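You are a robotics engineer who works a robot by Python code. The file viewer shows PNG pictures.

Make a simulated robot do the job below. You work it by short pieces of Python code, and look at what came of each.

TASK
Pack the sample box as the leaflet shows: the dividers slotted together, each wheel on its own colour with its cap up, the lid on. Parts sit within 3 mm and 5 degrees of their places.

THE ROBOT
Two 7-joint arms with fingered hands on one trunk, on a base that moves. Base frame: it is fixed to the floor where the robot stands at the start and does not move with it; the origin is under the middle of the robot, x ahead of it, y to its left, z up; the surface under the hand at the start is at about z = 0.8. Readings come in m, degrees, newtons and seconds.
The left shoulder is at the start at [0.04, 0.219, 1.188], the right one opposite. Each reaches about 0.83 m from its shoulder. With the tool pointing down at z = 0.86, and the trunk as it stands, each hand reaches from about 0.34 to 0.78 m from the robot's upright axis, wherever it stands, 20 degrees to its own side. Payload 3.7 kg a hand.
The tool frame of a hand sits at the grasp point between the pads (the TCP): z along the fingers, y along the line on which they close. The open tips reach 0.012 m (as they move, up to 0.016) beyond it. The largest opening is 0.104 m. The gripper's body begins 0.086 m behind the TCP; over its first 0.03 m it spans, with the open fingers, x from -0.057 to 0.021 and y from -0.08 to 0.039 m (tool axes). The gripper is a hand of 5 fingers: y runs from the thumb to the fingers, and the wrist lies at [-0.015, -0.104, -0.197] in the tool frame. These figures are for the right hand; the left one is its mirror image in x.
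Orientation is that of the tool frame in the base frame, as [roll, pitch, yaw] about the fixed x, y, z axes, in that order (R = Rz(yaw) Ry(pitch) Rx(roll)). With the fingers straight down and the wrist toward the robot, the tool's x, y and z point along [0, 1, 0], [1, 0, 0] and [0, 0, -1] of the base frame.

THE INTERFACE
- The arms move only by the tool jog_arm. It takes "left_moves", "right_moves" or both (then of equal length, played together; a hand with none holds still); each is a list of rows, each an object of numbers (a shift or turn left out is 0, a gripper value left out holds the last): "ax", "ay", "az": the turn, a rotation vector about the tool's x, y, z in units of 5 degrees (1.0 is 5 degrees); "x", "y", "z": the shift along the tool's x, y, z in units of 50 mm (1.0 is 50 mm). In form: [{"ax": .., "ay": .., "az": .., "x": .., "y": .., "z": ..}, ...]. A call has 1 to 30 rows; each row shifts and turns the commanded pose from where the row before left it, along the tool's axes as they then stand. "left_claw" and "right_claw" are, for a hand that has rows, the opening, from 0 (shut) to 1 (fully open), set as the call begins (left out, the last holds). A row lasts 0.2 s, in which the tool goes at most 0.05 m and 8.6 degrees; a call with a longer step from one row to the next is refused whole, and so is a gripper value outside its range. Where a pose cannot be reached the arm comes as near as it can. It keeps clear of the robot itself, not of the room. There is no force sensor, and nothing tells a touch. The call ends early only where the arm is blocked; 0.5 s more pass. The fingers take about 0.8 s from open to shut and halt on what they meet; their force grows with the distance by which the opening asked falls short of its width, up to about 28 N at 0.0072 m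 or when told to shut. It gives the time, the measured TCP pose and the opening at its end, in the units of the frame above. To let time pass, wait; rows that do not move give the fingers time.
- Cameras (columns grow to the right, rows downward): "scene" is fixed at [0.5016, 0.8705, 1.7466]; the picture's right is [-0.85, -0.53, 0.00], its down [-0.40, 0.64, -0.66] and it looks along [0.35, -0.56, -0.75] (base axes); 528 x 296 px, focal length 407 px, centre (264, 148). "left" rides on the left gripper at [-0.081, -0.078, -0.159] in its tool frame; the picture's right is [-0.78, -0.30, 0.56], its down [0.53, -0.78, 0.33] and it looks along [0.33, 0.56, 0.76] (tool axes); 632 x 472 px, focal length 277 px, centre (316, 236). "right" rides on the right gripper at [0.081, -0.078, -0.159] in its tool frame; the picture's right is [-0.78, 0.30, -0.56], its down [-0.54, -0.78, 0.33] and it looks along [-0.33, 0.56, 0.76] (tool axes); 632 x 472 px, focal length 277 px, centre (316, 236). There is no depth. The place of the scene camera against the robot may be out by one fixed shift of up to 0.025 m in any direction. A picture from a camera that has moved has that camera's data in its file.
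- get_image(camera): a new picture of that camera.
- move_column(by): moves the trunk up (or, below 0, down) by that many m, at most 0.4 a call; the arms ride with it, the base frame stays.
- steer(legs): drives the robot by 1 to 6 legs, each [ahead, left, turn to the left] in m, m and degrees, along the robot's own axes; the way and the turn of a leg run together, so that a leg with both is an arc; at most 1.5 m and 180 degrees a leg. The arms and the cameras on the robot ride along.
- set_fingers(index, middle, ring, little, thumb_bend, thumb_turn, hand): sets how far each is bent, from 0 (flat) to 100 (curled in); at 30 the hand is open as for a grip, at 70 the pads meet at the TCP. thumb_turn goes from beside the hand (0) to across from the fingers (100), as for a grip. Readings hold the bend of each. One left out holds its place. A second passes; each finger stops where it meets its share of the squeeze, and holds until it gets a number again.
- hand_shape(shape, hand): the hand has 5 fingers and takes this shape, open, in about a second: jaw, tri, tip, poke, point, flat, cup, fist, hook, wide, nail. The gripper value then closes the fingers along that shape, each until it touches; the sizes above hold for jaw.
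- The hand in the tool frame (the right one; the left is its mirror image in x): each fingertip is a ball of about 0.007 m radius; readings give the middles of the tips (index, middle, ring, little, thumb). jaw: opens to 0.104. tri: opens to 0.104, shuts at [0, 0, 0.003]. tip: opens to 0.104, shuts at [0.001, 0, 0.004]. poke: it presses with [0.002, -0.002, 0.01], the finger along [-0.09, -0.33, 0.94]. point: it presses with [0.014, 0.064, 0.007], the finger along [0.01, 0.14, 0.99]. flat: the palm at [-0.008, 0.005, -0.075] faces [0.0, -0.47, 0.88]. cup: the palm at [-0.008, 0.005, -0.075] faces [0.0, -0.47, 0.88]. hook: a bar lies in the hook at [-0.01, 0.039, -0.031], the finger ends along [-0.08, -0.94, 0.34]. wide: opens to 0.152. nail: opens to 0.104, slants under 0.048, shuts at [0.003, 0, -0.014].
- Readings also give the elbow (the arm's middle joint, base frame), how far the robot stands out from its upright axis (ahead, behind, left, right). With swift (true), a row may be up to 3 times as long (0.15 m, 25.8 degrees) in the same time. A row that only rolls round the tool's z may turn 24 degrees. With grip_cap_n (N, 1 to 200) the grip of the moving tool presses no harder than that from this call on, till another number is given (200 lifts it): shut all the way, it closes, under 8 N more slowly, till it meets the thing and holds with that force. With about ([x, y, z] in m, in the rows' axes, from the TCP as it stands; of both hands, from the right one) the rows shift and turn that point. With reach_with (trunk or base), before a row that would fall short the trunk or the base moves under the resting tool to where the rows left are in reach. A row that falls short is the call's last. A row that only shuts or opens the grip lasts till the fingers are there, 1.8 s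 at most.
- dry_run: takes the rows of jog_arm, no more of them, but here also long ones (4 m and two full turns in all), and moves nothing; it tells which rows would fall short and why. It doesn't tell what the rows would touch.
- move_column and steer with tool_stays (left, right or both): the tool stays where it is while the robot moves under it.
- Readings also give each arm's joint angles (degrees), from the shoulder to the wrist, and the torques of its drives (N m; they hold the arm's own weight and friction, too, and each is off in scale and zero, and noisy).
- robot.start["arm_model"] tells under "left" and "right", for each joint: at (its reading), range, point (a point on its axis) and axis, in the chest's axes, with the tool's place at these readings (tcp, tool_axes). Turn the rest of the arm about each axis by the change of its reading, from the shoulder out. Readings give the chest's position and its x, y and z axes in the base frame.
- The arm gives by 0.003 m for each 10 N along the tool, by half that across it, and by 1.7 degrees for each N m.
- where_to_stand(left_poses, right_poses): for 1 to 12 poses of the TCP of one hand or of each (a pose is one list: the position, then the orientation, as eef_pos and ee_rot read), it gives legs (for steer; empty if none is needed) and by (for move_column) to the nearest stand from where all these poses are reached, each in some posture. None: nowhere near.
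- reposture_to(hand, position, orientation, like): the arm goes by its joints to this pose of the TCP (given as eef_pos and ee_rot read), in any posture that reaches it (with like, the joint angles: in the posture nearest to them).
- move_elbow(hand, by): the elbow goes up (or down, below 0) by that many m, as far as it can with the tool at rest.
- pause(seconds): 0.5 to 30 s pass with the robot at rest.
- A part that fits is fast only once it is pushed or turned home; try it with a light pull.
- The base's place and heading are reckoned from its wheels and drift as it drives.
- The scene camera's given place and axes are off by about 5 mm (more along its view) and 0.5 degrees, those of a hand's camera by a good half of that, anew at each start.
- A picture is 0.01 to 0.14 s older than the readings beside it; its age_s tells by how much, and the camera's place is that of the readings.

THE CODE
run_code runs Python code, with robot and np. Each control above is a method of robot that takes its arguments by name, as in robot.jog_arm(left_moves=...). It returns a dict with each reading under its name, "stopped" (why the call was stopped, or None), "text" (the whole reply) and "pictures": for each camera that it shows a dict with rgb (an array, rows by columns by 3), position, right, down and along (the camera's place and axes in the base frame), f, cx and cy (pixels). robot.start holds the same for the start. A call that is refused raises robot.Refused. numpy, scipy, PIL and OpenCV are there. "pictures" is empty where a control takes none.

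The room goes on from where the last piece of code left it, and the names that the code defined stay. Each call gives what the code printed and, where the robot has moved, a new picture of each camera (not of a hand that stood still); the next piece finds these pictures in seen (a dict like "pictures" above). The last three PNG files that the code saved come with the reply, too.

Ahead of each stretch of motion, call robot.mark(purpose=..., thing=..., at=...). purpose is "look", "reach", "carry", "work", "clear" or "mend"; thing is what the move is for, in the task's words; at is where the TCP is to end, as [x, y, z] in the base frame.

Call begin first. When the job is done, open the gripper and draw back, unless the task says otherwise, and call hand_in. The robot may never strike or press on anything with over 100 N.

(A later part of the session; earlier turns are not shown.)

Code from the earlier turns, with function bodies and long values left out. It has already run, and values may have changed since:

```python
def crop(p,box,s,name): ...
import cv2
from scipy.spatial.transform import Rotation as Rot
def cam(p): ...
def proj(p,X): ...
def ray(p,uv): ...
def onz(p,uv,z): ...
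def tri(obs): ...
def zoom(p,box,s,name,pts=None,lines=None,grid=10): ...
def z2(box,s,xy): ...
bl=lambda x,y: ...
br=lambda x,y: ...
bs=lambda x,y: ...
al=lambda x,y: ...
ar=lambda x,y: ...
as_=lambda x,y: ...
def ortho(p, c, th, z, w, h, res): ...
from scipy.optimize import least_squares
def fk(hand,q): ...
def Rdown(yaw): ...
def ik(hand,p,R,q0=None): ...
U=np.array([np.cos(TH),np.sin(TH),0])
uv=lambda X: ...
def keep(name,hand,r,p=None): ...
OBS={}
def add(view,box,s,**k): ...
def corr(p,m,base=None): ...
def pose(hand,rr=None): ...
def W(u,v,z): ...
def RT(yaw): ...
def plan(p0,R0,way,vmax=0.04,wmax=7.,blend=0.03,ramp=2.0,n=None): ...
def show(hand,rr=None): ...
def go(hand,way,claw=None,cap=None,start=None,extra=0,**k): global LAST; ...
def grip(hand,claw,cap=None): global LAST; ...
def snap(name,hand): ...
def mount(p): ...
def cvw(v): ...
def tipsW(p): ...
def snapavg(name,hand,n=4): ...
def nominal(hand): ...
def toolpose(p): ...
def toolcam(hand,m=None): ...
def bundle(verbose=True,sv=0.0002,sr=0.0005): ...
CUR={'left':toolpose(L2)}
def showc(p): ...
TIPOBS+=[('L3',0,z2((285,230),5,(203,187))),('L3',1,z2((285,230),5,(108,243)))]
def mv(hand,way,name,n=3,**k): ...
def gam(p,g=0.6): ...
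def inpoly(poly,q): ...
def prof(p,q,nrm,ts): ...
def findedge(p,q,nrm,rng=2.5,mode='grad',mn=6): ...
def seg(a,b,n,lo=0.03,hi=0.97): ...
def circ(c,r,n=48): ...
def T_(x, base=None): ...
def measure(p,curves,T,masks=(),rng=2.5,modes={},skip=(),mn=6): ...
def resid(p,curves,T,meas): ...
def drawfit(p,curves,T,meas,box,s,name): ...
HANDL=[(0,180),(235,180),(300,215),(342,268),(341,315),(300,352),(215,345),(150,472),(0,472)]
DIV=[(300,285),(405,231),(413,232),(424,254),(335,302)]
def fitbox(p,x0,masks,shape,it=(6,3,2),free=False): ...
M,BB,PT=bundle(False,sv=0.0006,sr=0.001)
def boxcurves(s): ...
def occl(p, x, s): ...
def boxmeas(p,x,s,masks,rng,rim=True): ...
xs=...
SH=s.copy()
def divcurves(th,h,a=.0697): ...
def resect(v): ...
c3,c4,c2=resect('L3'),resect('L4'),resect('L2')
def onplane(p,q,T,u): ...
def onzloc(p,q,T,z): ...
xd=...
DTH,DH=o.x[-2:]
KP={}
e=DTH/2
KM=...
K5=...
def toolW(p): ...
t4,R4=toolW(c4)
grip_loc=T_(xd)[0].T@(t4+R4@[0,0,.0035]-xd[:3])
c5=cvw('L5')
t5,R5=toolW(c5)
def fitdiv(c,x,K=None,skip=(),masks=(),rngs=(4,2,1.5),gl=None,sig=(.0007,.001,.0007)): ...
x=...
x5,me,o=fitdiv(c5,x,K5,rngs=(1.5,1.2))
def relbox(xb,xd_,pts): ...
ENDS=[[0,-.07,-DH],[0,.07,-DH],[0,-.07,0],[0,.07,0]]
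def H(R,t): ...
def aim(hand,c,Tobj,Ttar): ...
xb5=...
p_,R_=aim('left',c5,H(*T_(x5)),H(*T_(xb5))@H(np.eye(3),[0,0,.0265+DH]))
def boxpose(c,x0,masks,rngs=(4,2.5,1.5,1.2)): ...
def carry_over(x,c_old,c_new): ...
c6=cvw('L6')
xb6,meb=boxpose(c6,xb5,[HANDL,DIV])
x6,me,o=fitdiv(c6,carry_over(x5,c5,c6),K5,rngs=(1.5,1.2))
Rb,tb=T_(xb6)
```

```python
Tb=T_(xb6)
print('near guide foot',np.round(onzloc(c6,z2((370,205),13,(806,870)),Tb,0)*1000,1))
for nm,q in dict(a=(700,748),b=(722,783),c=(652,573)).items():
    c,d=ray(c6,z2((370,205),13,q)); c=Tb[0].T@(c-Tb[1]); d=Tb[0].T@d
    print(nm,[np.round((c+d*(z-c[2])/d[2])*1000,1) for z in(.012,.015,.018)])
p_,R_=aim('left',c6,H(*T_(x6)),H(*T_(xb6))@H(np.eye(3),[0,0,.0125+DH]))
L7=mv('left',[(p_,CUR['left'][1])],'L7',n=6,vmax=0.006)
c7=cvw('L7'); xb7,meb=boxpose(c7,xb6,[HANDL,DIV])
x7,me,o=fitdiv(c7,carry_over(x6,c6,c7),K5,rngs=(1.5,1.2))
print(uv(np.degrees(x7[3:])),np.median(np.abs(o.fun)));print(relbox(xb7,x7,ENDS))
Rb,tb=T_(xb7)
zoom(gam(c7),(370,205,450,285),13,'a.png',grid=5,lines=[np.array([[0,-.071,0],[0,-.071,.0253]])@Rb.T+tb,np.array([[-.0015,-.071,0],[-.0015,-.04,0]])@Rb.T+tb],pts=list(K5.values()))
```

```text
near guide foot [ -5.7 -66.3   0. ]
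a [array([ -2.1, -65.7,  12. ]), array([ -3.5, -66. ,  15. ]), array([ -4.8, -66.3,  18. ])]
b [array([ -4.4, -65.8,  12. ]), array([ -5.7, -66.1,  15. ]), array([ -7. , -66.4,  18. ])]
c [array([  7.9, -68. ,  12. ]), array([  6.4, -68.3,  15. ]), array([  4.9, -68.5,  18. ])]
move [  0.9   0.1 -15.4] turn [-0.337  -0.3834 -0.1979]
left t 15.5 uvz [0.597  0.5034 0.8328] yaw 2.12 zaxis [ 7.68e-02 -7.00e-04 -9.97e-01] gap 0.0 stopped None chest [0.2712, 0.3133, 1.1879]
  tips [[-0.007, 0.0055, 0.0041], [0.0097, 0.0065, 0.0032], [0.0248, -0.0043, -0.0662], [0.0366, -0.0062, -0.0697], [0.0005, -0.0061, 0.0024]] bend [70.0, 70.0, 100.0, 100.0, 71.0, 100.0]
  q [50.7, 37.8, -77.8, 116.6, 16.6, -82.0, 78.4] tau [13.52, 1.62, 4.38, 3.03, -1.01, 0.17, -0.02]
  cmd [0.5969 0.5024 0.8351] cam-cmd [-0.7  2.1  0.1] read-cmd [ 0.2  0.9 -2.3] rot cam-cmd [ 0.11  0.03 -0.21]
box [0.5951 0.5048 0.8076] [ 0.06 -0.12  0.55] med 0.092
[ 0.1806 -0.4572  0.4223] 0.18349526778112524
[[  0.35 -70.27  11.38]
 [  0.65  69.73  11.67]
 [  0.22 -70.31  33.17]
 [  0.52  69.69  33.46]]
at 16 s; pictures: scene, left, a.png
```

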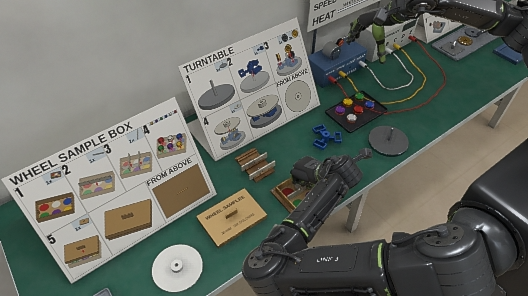

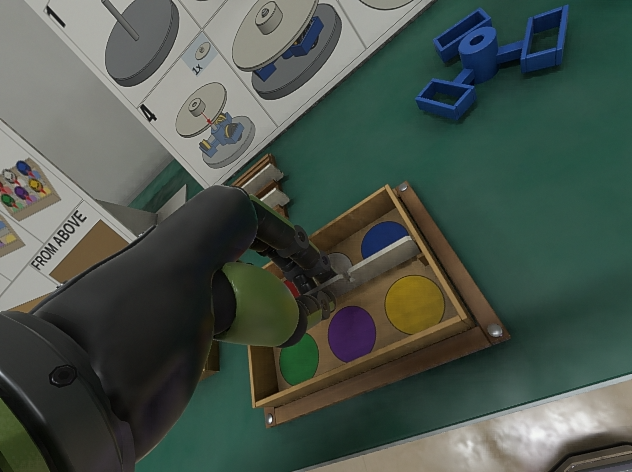

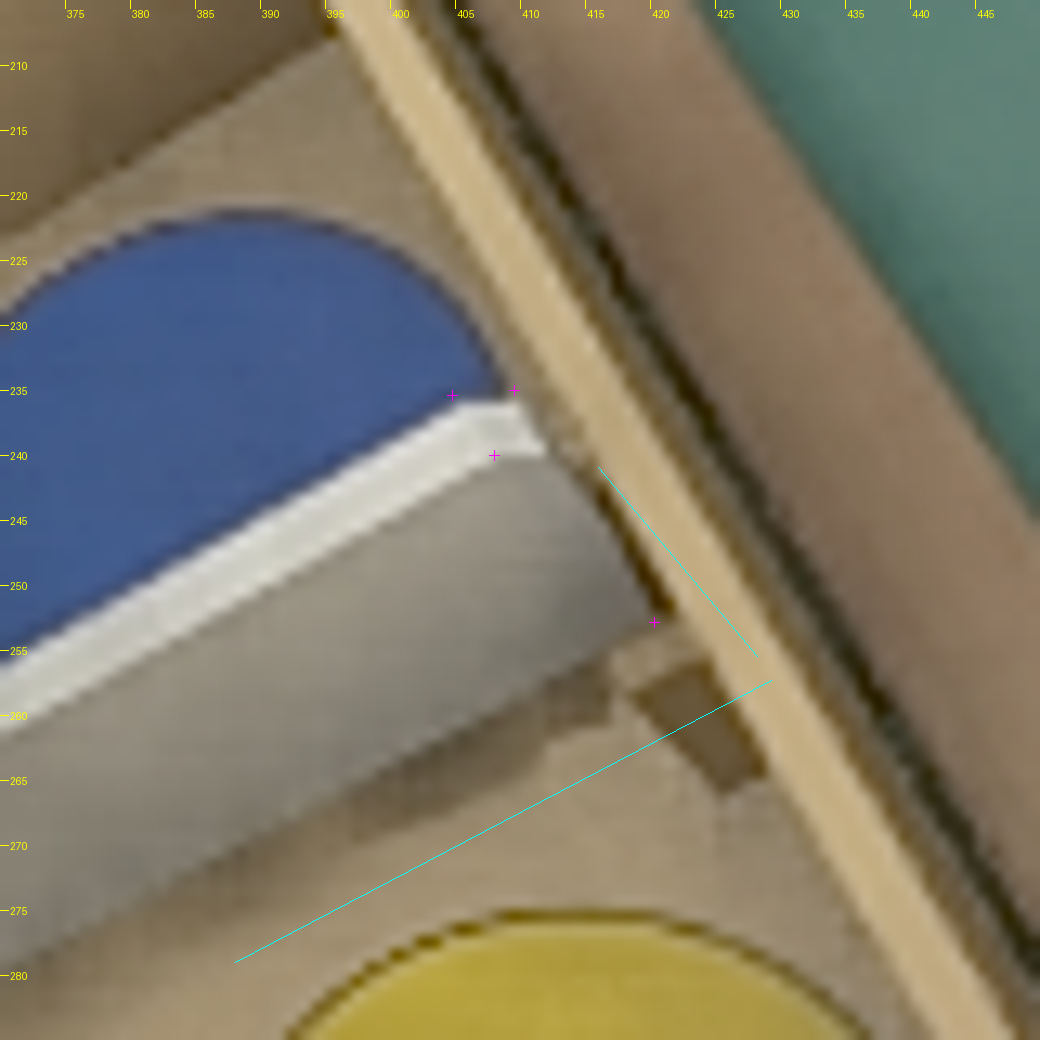

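```python
L8=mv('left',[(CUR['left'][0]+W(-.0004,.0002,-.0122),None)],'L8',n=6,vmax=0.005)
c8=cvw('L8'); xb8,meb=boxpose(c8,xb7,[HANDL,DIV])
x8,me,o=fitdiv(c8,carry_over(x7,c7,c8),None,rngs=(2.5,1.5,1.2))
print(uv(np.degrees(x8[3:])),np.median(np.abs(o.fun)));print(relbox(xb8,x8,ENDS))
Rb,tb=T_(xb8)
zoom(gam(c8),(300,205,450,325),7,'a.png',grid=5,lines=[np.array([[0,-.071,0],[0,-.071,.0253]])@Rb.T+tb,np.array([[-.0015,-.071,0],[-.0015,.0,0]])@Rb.T+tb],pts=list(K5.values()))
```

```text
left t 16.7 uvz [0.595  0.502  0.8226] yaw 2.12 zaxis [ 7.68e-02 -7.00e-04 -9.97e-01] gap 0.0 stopped None chest [0.271, 0.3131, 1.1879]
  tips [[-0.007, 0.0055, 0.0041], [0.0097, 0.0065, 0.0032], [0.0248, -0.0043, -0.0662], [0.0366, -0.0062, -0.0697], [0.0005, -0.0061, 0.0024]] bend [70.0, 70.0, 100.0, 100.0, 71.0, 100.0]
  q [49.6, 37.6, -78.2, 115.4, 15.3, -80.7, 78.7] tau [13.37, 1.33, 4.08, 2.41, -1.13, -0.12, -0.02]
  cmd [0.5965 0.5026 0.8229] cam-cmd [-1.2  1.   1.8] read-cmd [-1.5 -0.6 -0.3] rot cam-cmd [ 0.11  0.06 -0.28]
box [0.5944 0.5037 0.808 ] [ 0.05 -0.13  0.5 ] med 0.09
[2.9354 0.4342 1.6973] 0.19901860563335835
[[  0.75 -70.27  -2.36]
 [ -2.14  69.52   4.71]
 [  0.97 -71.37  19.4 ]
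 [ -1.92  68.42  26.47]]
at 17 s; pictures: scene, left, a.png
```

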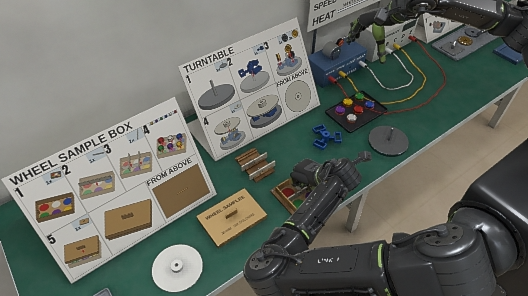

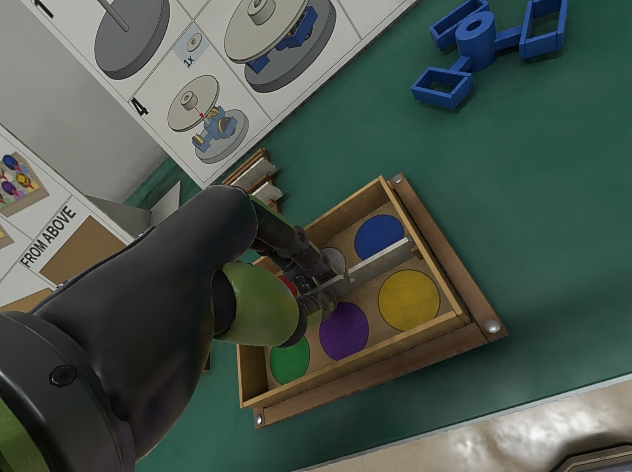

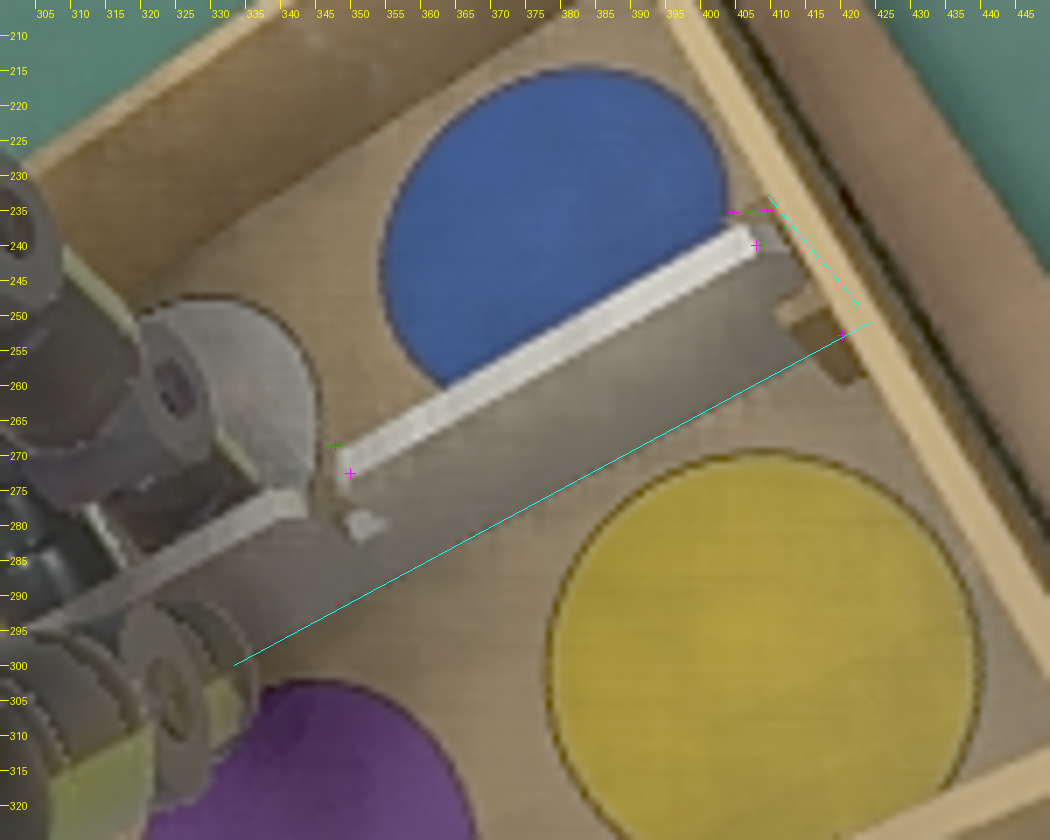

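```python
C=divcurves(DTH,DH); me=measure(c8,C,T_(np.r_[xb8[:3]+[0,0,DH],xb8[3:]]),[],2,mn=3)
for k in me: print(k,np.round(resid(c8,C,T_(np.r_[xb8[:3]+[0,0,DH],xb8[3:]]),{k:me[k]})[::3],1))
t7,R7=toolW(c7); G=np.linalg.inv(H(*T_(x7)))@H(R7,t7); print(np.round(G,4))
def short_grasp(cen,yaw,dz=0.):
    T=H(*T_(np.r_[cen,0,0,np.radians(yaw)])); g=G.copy(); g[:3,3]=[-0.0003,0.021,-0.0047+dz]; A=T@g
    return A[:3,3],Rot.from_rotvec([0,0,np.radians(.15)]).as_matrix()@A[:3,:3]
cs2=(PT['s2_r']+PT['s2_l'])/2; cs2[2]=.8335; cs1=(PT['s1_r']+PT['s1_l'])/2; cs1[2]=.8335
pg,Rg=short_grasp(cs2,0.68); print(uv(pg))
robot.mark(purpose='clear',thing='long divider',at=(CUR['left'][0]+[0,0,.04]).tolist())
grip('left',0.16)
robot.mark(purpose='reach',thing='first short divider',at=pg.tolist())
L9=mv('left',[(CUR['left'][0]+[0,0,.045],None,.025),(pg+[0,0,.04],Rg),(pg+[0,0,.022],Rg,.02)],'L9',blend=.02)
zoom(cvw('L9'),(250,220,520,472),4,'a.png',pts=[PT[n] for n in PT]+list(tipsW(L9)))
zoom(seen['scene'],(265,155,350,228),12,'b.png')
```

```text
tfR [0.3 0.3 0.3 0.3 0.3 0.3 0.4 0.4 0.4 0.5]
tnR [0.1 0.1 0.2 0.3 0.4 0.3 0.4 0.5 0.5 0.6]
tfM [-0.2 -0.2  0.1 -0.1 -0.1 -0.1]
tnM [-0.1 -0.1 -0. ]
bR [0.3 0.7 0.8 0.4 0.5 0.6 0.5 0.5]
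bM [0.8 0.3 0.3 0.6 0.5 0.4]
[[-2.950e-02  9.972e-01  6.900e-02  7.000e-04]
 [ 9.995e-01  2.980e-02 -3.900e-03  1.000e-04]
 [-5.900e-03  6.880e-02 -9.976e-01 -5.700e-03]
 [ 0.000e+00  0.000e+00  0.000e+00  1.000e+00]]
[0.7187 0.5904 0.8288]
left t 18.0 uvz [0.5951 0.5026 0.8225] yaw 2.12 zaxis [ 7.68e-02 -7.00e-04 -9.97e-01] gap 0.0179 stopped None chest [0.2712, 0.3133, 1.1879]
  tips [[-0.0079, 0.0156, 0.0037], [0.009, 0.0149, 0.0037], [0.0253, -0.0068, -0.0583], [0.036, -0.0089, -0.0638], [0.0, -0.0174, 0.0034]] bend [63.0, 64.0, 97.0, 98.0, 63.0, 100.0]
  q [49.6, 37.7, -78.2, 115.4, 15.3, -80.7, 78.7] tau [14.12, 1.32, 4.29, 3.12, -1.04, 0.07, 0.01]
left t 20.2 uvz [0.7194 0.5896 0.8475] yaw 2.42 zaxis [ 0.0682 -0.0024 -0.9977] gap 0.017 stopped None chest [0.2729, 0.3132, 1.1882]
  tips [[-0.0079, 0.0156, 0.0037], [0.0084, 0.0142, 0.0042], [0.026, -0.0067, -0.0547], [0.0354, -0.0078, -0.0609], [0.0, -0.0174, 0.0034]] bend [63.0, 64.0, 95.0, 96.0, 63.0, 100.0]
  q [58.3, 40.8, -72.0, 93.1, 31.8, -63.1, 60.0] tau [16.55, 2.01, 5.34, 1.96, -0.89, 0.49, 0.06]
  cmd [0.7187 0.5904 0.8508] cam-cmd [ 1.2 -0.4 -0.6] read-cmd [ 0.7 -0.8 -3.3] rot cam-cmd [ 0.1  -0.05  0.03]
at 20 s; pictures: scene, left, a.png, b.png
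```

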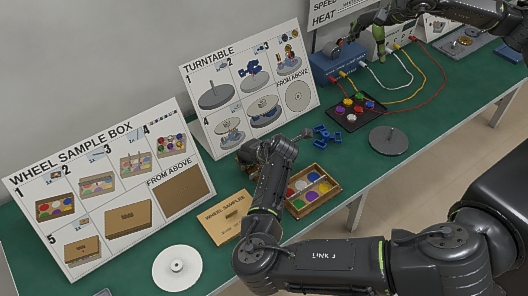

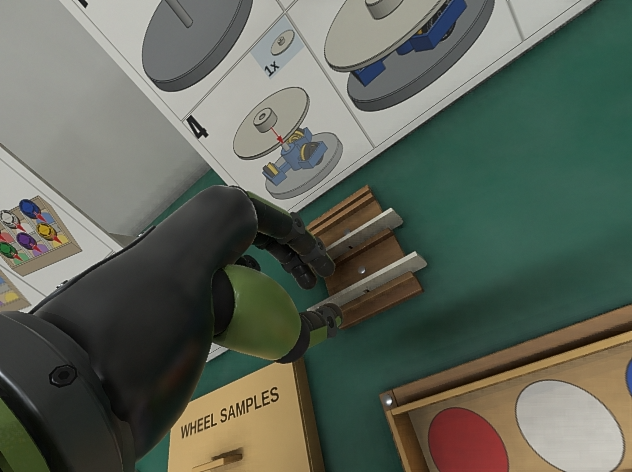

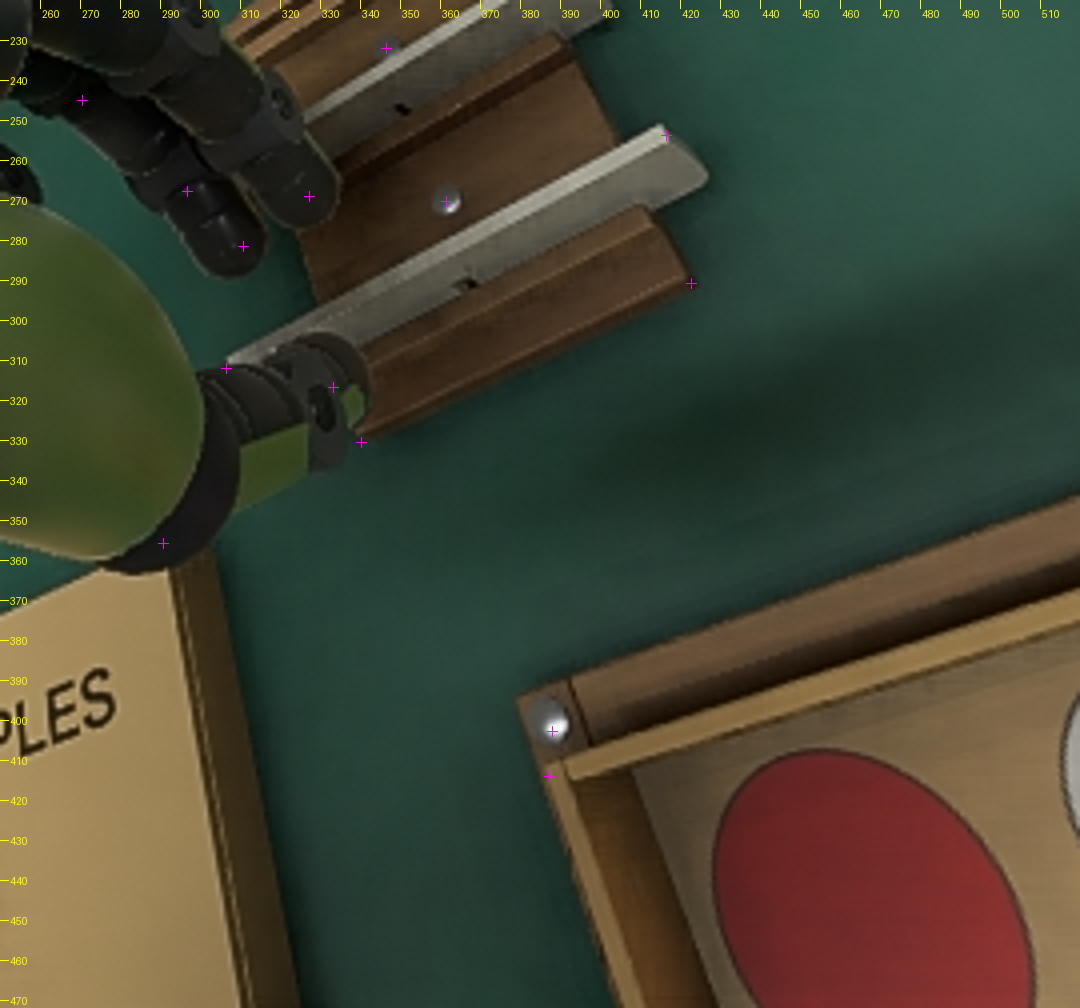

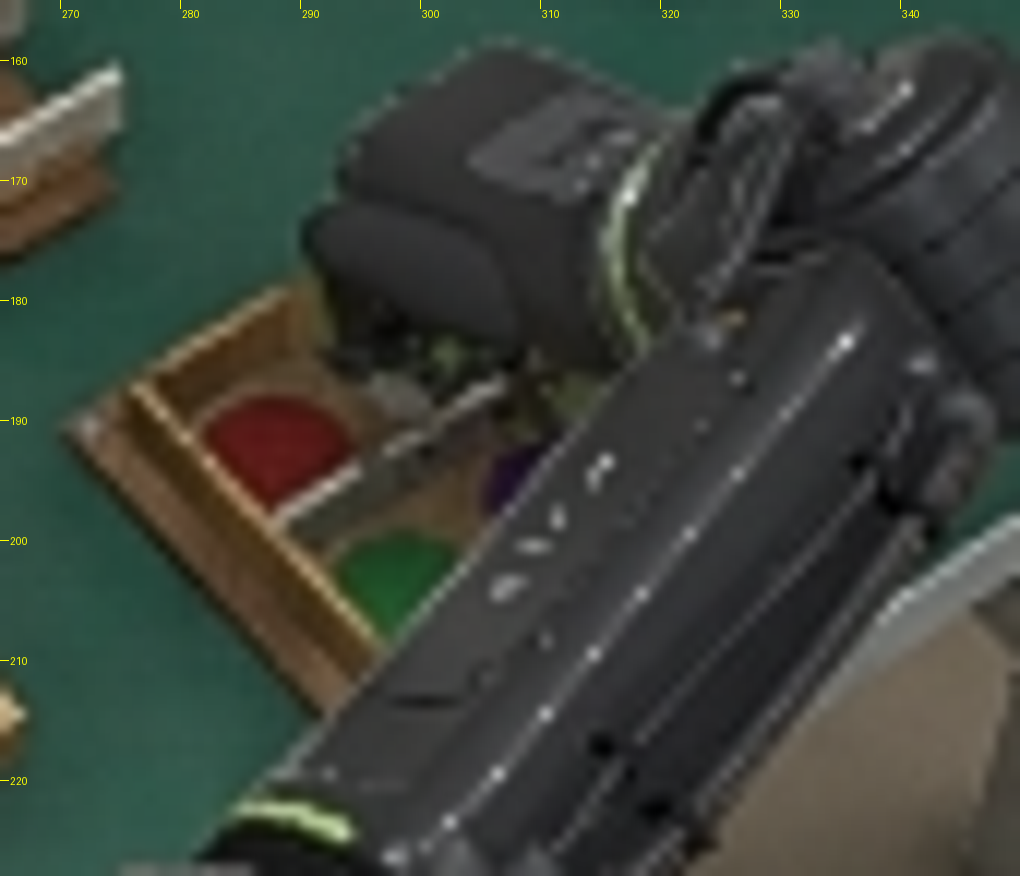

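```python
S2=snapavg('S2','scene',6)
zoom(S2,(265,155,350,228),12,'b.png')
add('L9',(250,220),4,s2_r=(664,130),s2_l=(228,361),rs2=(446,200),rs1=(386,47),rack_fr=(692,279),rack_fl=(360,437),screw_red=(548,719),rim_red=(541,763))
TIPOBS+=[('L9',0,z2((250,220),4,(301,190))),('L9',1,z2((250,220),4,(229,240)))]
c9=resect('L9'); t9,R9=toolW(c9); print(uv(t9),uv(t9-CUR['left'][0]))
for n in OBS:
    if 'L9' in OBS[n]: print(n,np.round(proj(c9,PT[n])-OBS[n]['L9'],1))
zoom(gam(L9),(300,240,440,320),8,'a.png')
```

```text
[0.7183 0.5897 0.8512] [-0.0004 -0.0007  0.0004]
rim_red [1.1 0.2]
s2_r [-0.3  0.3]
s2_l [-0.2  0.3]
screw_red [0.1 0.4]
rs1 [ 0.1 -0.4]
rs2 [-0.3 -0.6]
rack_fl [ 0.3 -0.3]
rack_fr [-1.1 -0.1]
at 20 s; pictures: b.png, a.png
```

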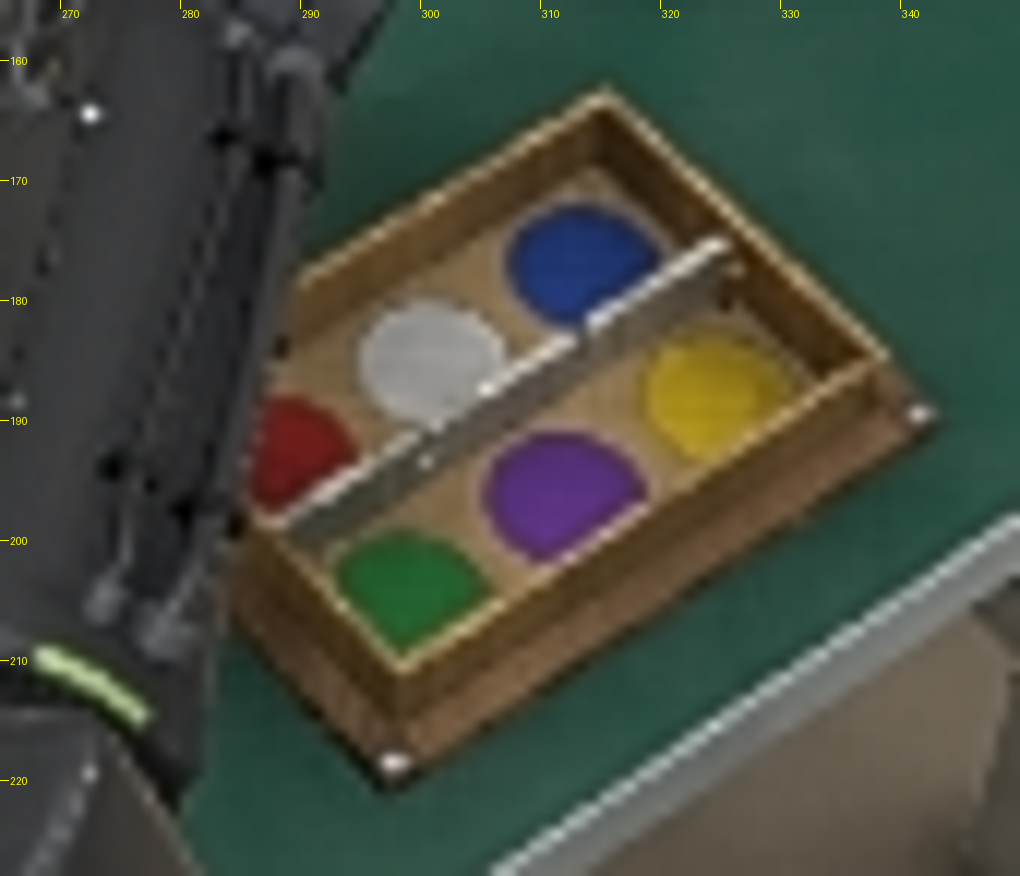

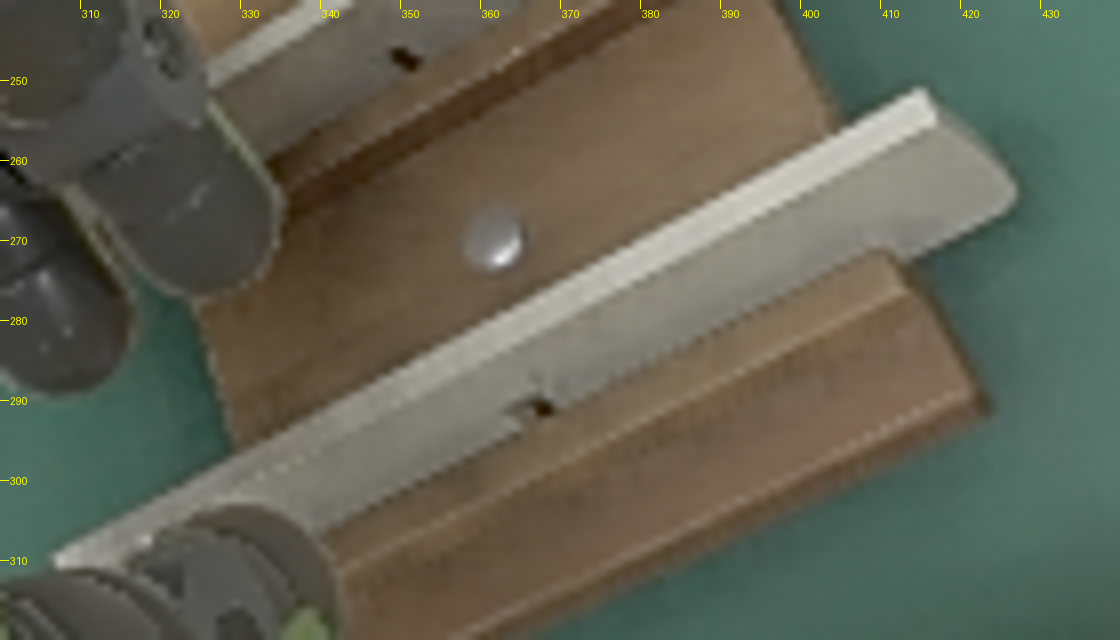

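```python
mv('left',[(pg+W(.0004,.0005,-.0002),Rg)],None,vmax=0.012)
grip('left',0.0,cap=15)
L10=snapavg('L10','left'); 
BOXC=W(.5955,.5032,.8075); BYAW=.52
def short_place(v,zb):
    T=H(*T_(np.r_[BOXC,0,0,np.radians(BYAW)]))@H(Rot.from_rotvec([0,0,-np.pi/2]).as_matrix(),[0,v,zb+DH]); g=G.copy(); g[:3,3]=[-0.0003,0.021,-0.0047]; A=T@g
    return A[:3,3],A[:3,:3]
pp_,Rp=short_place(-.024,.034); print(uv(pp_))
rows=plan(*CUR['left'],[(CUR['left'][0]+[0,0,.045],None,.02),(pp_+[0,0,.014],Rp),(pp_,Rp,.015)],blend=.02,wmax=8)
print(len(rows)); print(robot.dry_run(left_moves=rows)['text'])
zoom(gam(L10),(280,225,420,320),8,'a.png')
```

```text
left t 21.3 uvz [0.7201 0.5932 0.8295] yaw 2.52 zaxis [ 0.0699 -0.0022 -0.9976] gap 0.017 stopped None chest [0.2731, 0.3132, 1.1882]
  tips [[-0.0079, 0.0156, 0.0037], [0.0084, 0.0142, 0.0042], [0.026, -0.0067, -0.0547], [0.0354, -0.0078, -0.0609], [0.0, -0.0174, 0.0034]] bend [63.0, 64.0, 95.0, 96.0, 63.0, 100.0]
  q [56.2, 40.2, -72.4, 91.0, 29.8, -60.6, 60.5] tau [16.45, 1.7, 4.91, 2.38, -0.89, 0.48, 0.03]
left t 22.4 uvz [0.7201 0.5931 0.8294] yaw 2.61 zaxis [ 6.980e-02 -3.000e-04 -9.976e-01] gap 0.0 stopped None chest [0.2732, 0.3131, 1.1882]
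  tips [[-0.0087, 0.0062, 0.0037], [0.0085, 0.0057, 0.0036], [0.0249, -0.0061, -0.0568], [0.036, -0.0078, -0.0627], [-0.0006, -0.0076, 0.0033]] bend [70.0, 70.0, 96.0, 97.0, 71.0, 100.0]
  q [56.2, 40.2, -72.4, 91.0, 29.7, -60.6, 60.5] tau [16.01, 1.7, 4.63, 2.07, -0.5, 0.21, -0.04]
[0.6167 0.4797 0.8586]
17
every row is in reach
left fingertips at the last pose, as now bent (base frame): [[0.738, 0.221, 0.853], [0.755, 0.215, 0.853], [0.776, 0.226, 0.913], [0.787, 0.223, 0.919], [0.751, 0.23, 0.853]]
at 22 s; pictures: scene, left, a.png
```

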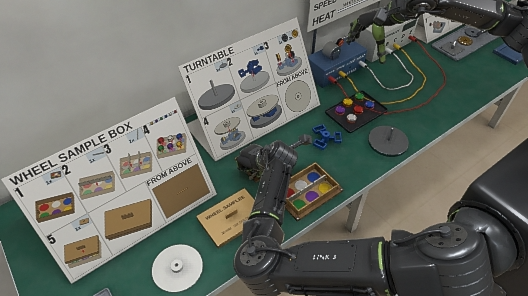

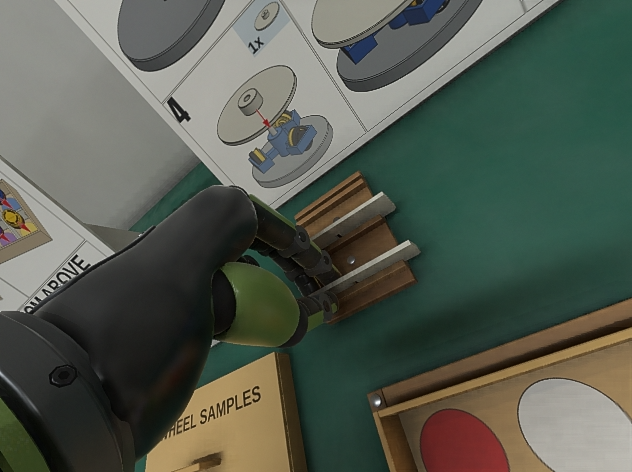

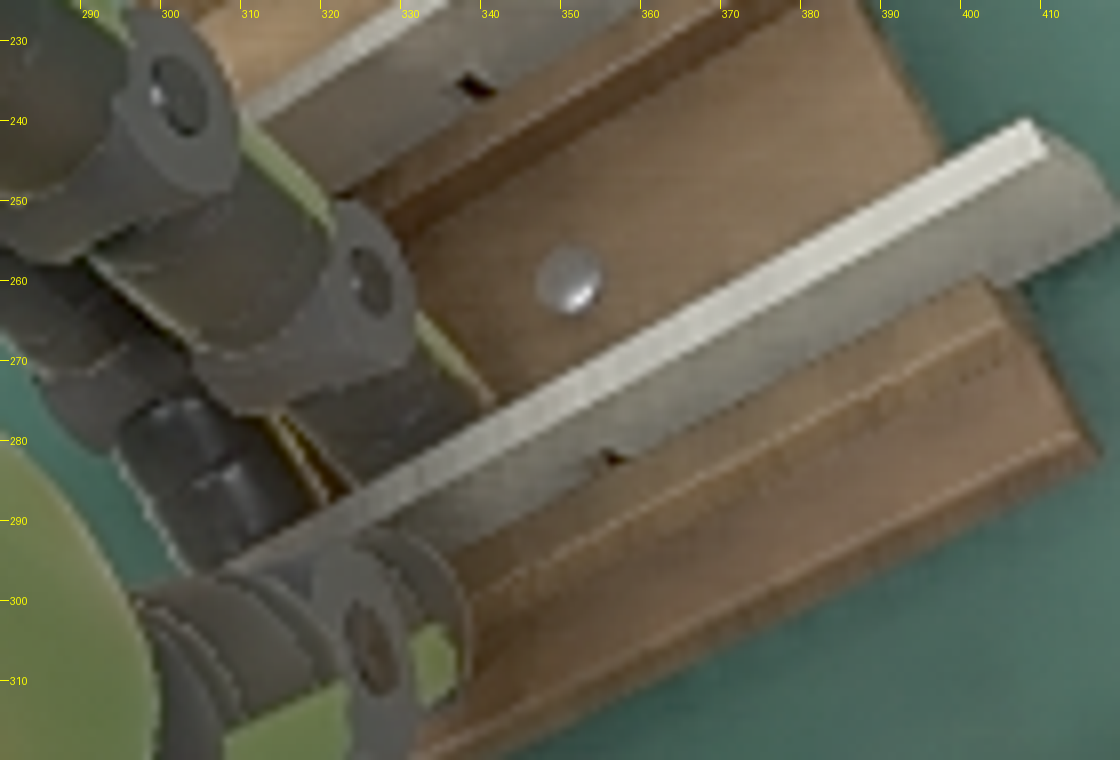

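```python
robot.mark(purpose='carry',thing='first short divider',at=short_place(-.024,0)[0].tolist())
L11=mv('left',[(CUR['left'][0]+[0,0,.045],None,.02),(pp_+[0,0,.014],Rp),(pp_,Rp,.015)],'L11',n=6,blend=.02,wmax=8)
zoom(gam(L11,.7),(260,170,500,400),5,'a.png')
```

```text
left t 26.3 uvz [0.6177 0.4806 0.8571] yaw -87.97 zaxis [-0.0045 -0.0717 -0.9974] gap 0.0 stopped None chest [0.273, 0.313, 1.1882]
  tips [[-0.0085, 0.0062, 0.0043], [0.0084, 0.005, 0.0038], [0.0246, -0.005, -0.066], [0.0371, -0.0044, -0.0692], [0.0007, -0.0075, 0.0016]] bend [70.0, 70.0, 100.0, 100.0, 70.0, 100.0]
  q [63.8, 38.0, -76.4, 86.1, 101.9, -57.3, -53.1] tau [17.72, 0.95, 5.22, 1.89, 0.83, 0.49, 0.03]
  cmd [0.6167 0.4797 0.8586] cam-cmd [ 1.   0.2 -1.4] read-cmd [ 1.   0.9 -1.5] rot cam-cmd [-0.27 -0.03 -0.18]
at 26 s; pictures: scene, left, a.png
```

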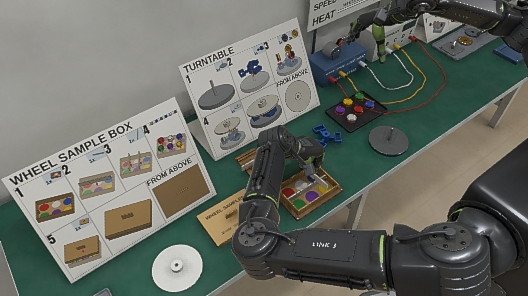

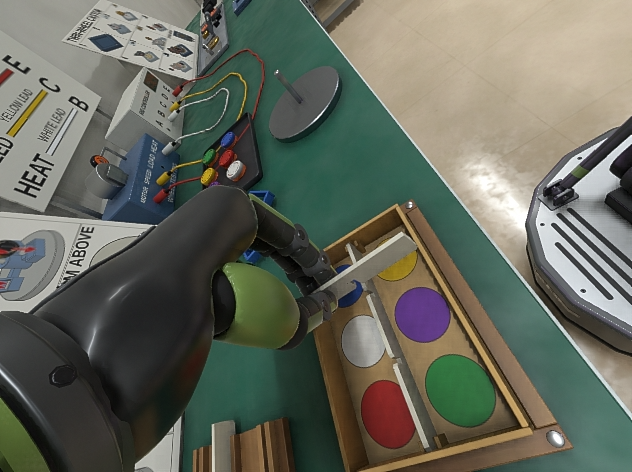

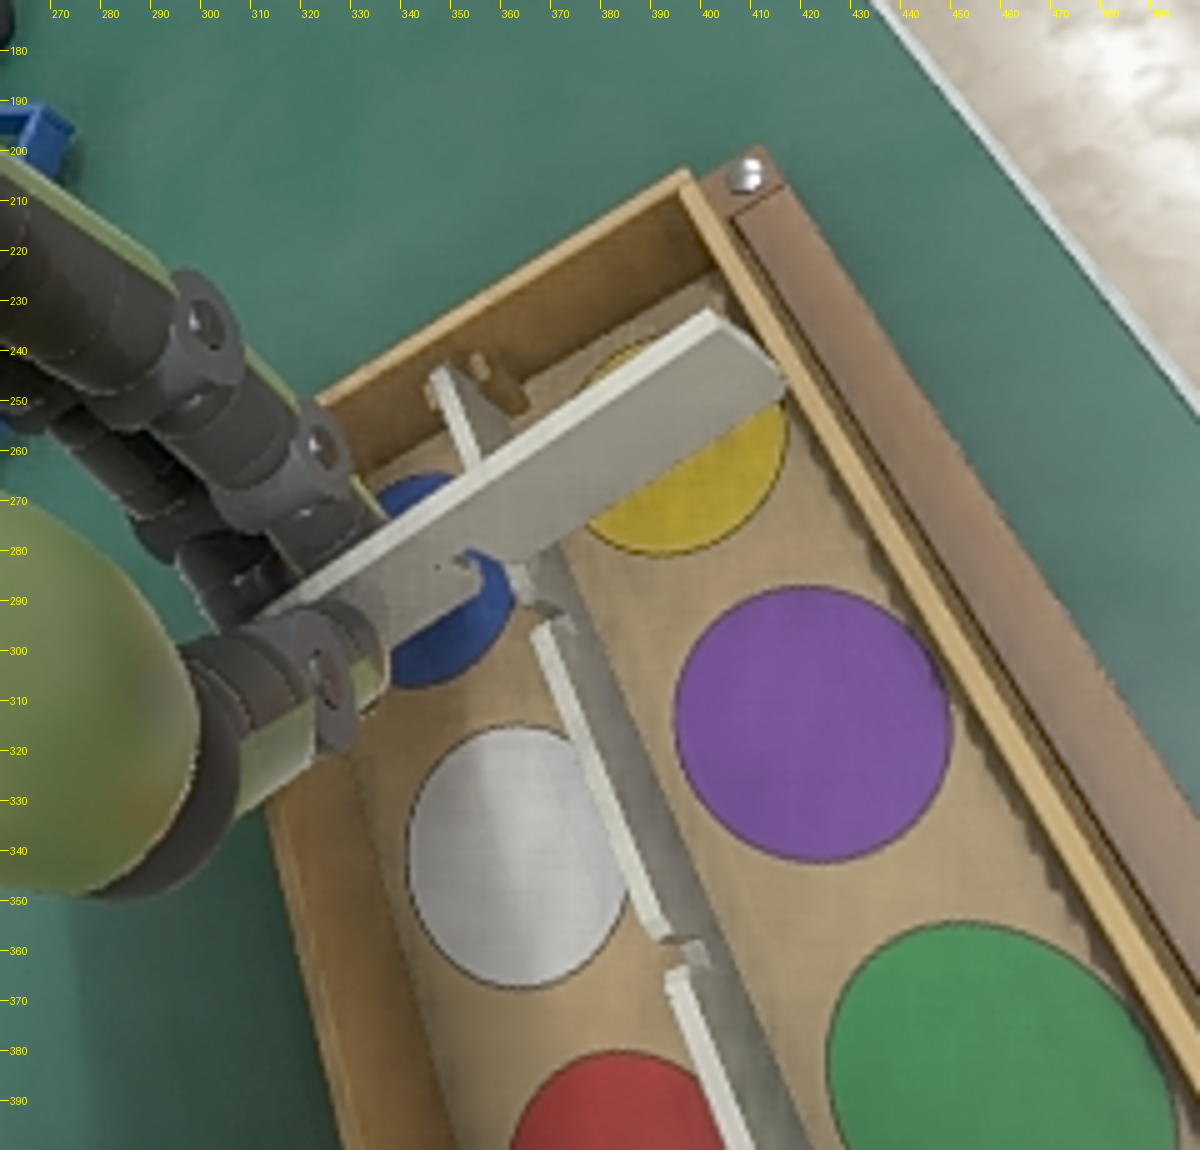

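```python
zoom(gam(L11,.7),(335,225,425,305),13,'a.png',grid=5)
zoom(gam(L11,.7),(360,335,460,465),8,'b.png',grid=5)
zoom(gam(L11,.7),(190,105,270,195),12,'c.png',grid=5)
```

```text
at 26 s; pictures: a.png, b.png, c.png
```

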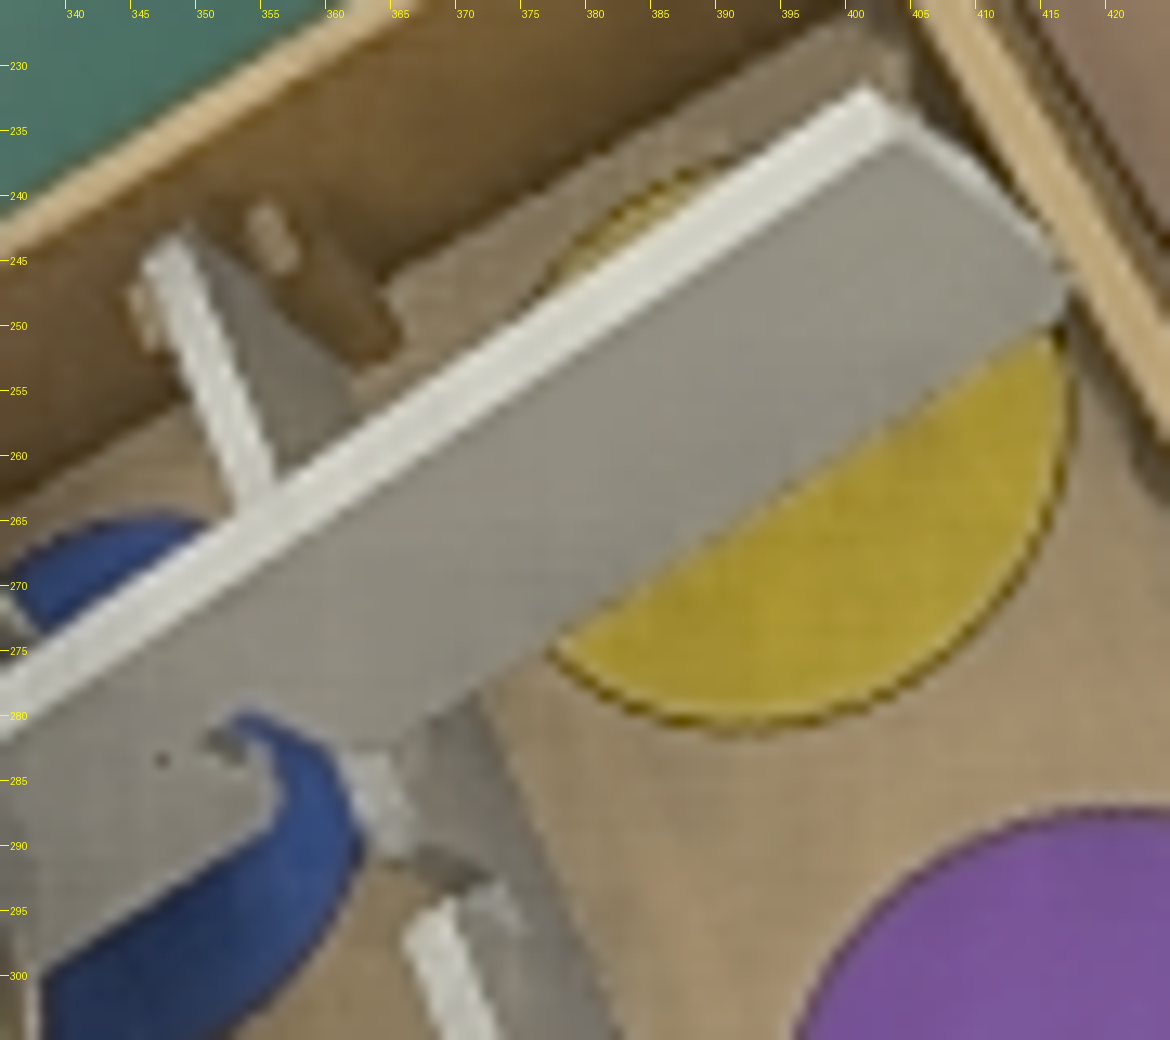

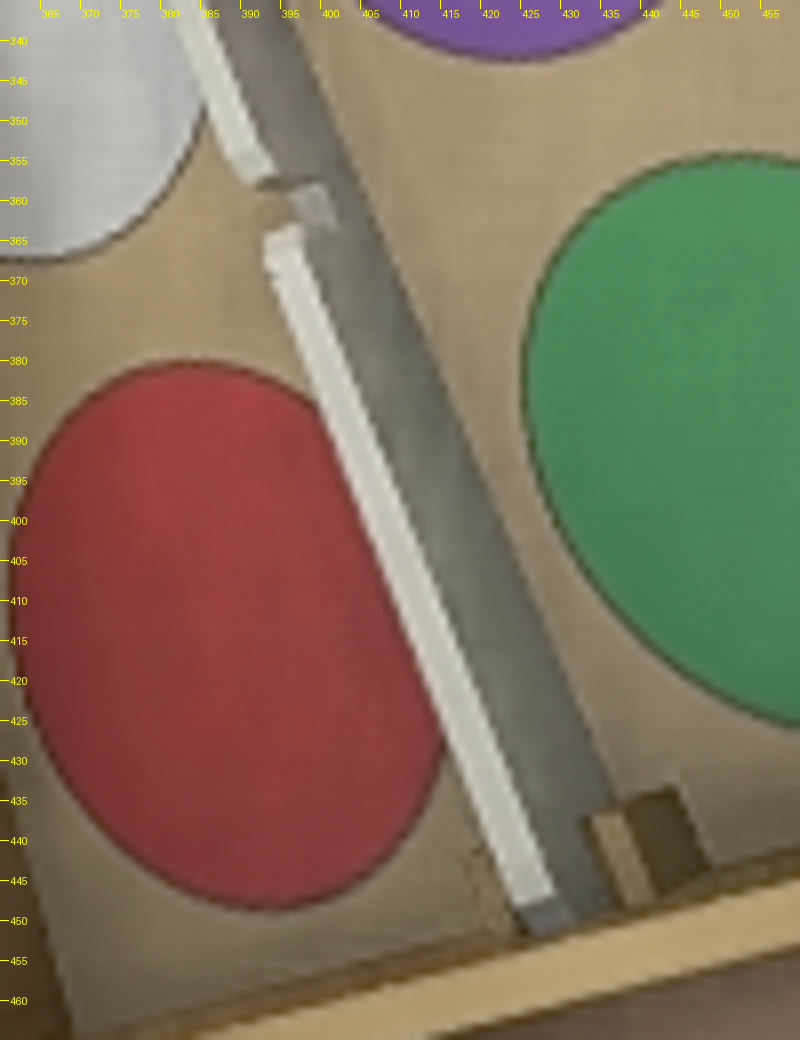

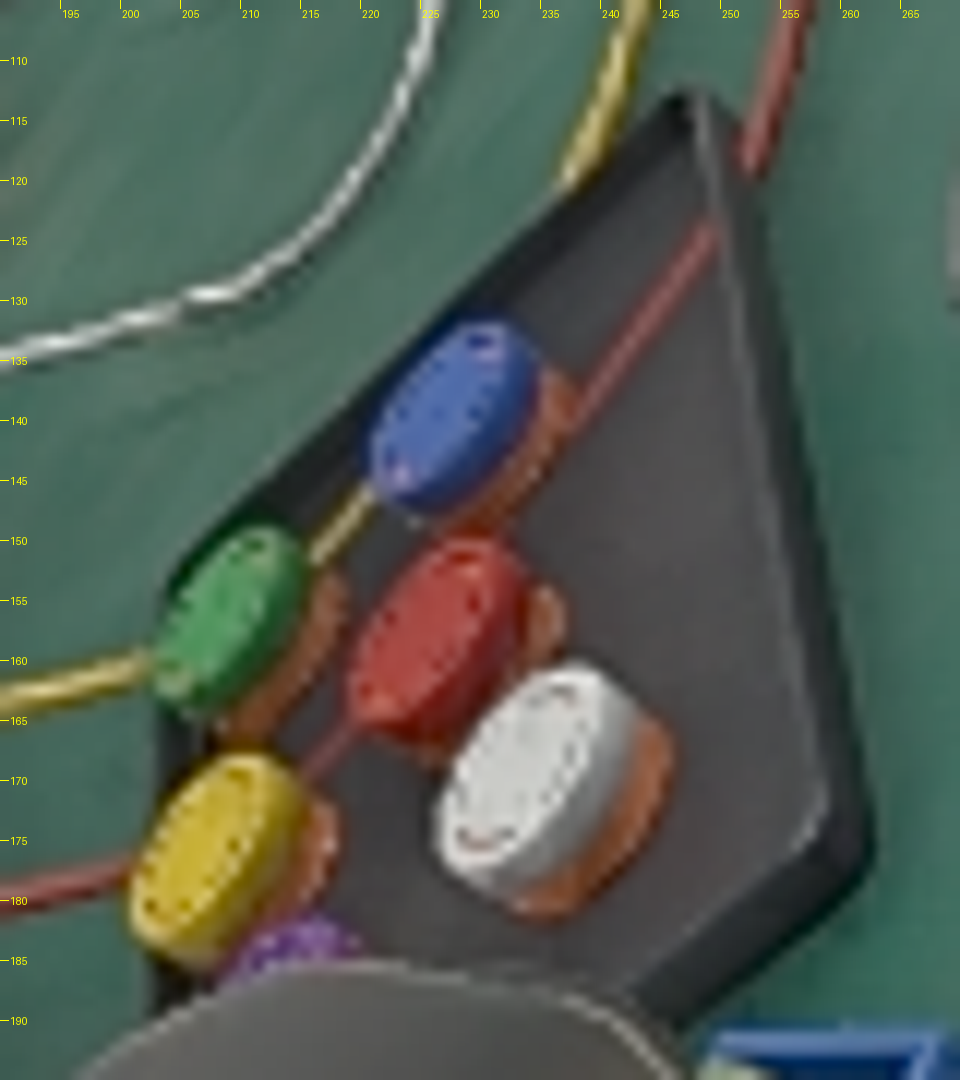

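```python
add('L11',(260,170),5,rim_yel=(686,167),screw_yel=(746,174))
add('L11',(190,105),12,w_blue=(448,405),w_green=(222,612),w_red=(425,628),w_white=(518,768),w_yellow=(203,848))
DIVS=[(296,290),(400,228),(420,243),(420,252),(335,305)]
def band(c,T,a,b,m=2.5):
    R,t=T; q=proj(c,np.array([[x,y,z] for x,y in((a[0],a[1]),(a[0],b[1]),(b[0],a[1]),(b[0],b[1])) for z in(0,DH)])@R.T+t)
    q=np.concatenate([q+d for d in([m,0],[-m,0],[0,m],[0,-m])]); return cv2.convexHull(q.astype(np.float32))[:,0]
c11=cvw('L11'); xb11,_=boxpose(c11,np.r_[BOXC,0,0,.009],[HANDL,DIVS,band(c11,T_(np.r_[BOXC,0,0,.009]),(-.002,-.07),(.002,.07),4)],rngs=(5,3))
xb11,meb=boxpose(c11,xb11,[HANDL,DIVS,band(c11,T_(xb11),(-.002,-.07),(.002,.07))],rngs=(2.5,1.5,1.2))
Tb=T_(xb11)
print('long top edges')
CL=dict(f=seg([DTH/2,.066,DH],[DTH/2,-.066,DH],60),n=seg([-DTH/2,.066,DH],[-DTH/2,-.066,DH],60),b=seg([-DTH/2,.06,0],[-DTH/2,-.06,0],30))
me=measure(c11,CL,Tb,[DIVS],1.8)
for k in me:
    print(k,[(int(round(CL[k][0][i][1]*1000)),round(float(onzloc(c11,e,Tb,CL[k][0][i][2])[0]*1000),1)) for i,e in zip(me[k][0][::4],me[k][1][::4])])
for nm,q in dict(a=z2((360,335),8,(290,192)),b=z2((360,335),8,(322,183)),c=z2((360,335),8,(338,226)),d=z2((335,225),13,(490,882)),e=z2((335,225),13,(522,925))).items():
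    print('notch bottom',nm,np.round(onzloc(c11,q,Tb,DH/2)*1000,1))
# shape of a short divider from the rack
Ts=T_(np.r_[cs2,0,0,np.radians(.68)])
for nm,q,u in [('tf',(922,87),DTH/2),('tn',(937,123),-DTH/2),('bc',(1012,208),-DTH/2),('slotL',(500,412),-DTH/2),('slotR',(540,396),-DTH/2)]:
    print(nm,np.round(onplane(c9,z2((300,240),8,q),Ts,u)*1000,1))
drawfit(c11,boxcurves(SH),Tb,meb,(300,190,560,472),4,'a.png')
```

```text
box [0.5965 0.5059 0.8063] [0.36 0.14 0.51] med 0.11
box [0.5965 0.5058 0.8061] [ 0.27 -0.02  0.58] med 0.087
long top edges
f [(62, 1.4), (54, 1.5), (45, 1.5), (37, 1.5), (28, 1.5), (16, 1.3), (7, 1.3), (-1, 1.2), (-9, 1.7), (-18, 1.7), (-56, 1.9)]
n [(62, -1.6), (54, -1.6), (45, -1.6), (37, -1.5), (28, -1.7), (18, -1.5), (9, -1.4), (1, -1.5), (-7, -1.4), (-16, -1.4), (-24, -0.7), (-60, -1.3)]
b [(56, -1.5), (41, -1.5), (25, -1.3), (10, -1.3), (-6, -1.2), (-21, -1.2), (-37, -1.1)]
notch bottom a [ 1.3 22.7 10.9]
notch bottom b [-1.6 23.  10.9]
notch bottom c [-1.5 26.3 10.9]
notch bottom d [ -0.6 -25.2  10.9]
notch bottom e [ -1.5 -22.   10.9]
tf [  1.6 -45.6  -1.2]
tn [ -1.6 -45.2  -1.8]
bc [ -1.6 -44.9 -23.5]
slotL [ -1.6   2.3 -12.3]
slotR [ -1.6  -1.6 -13.2]
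at 26 s; pictures: a.png
```

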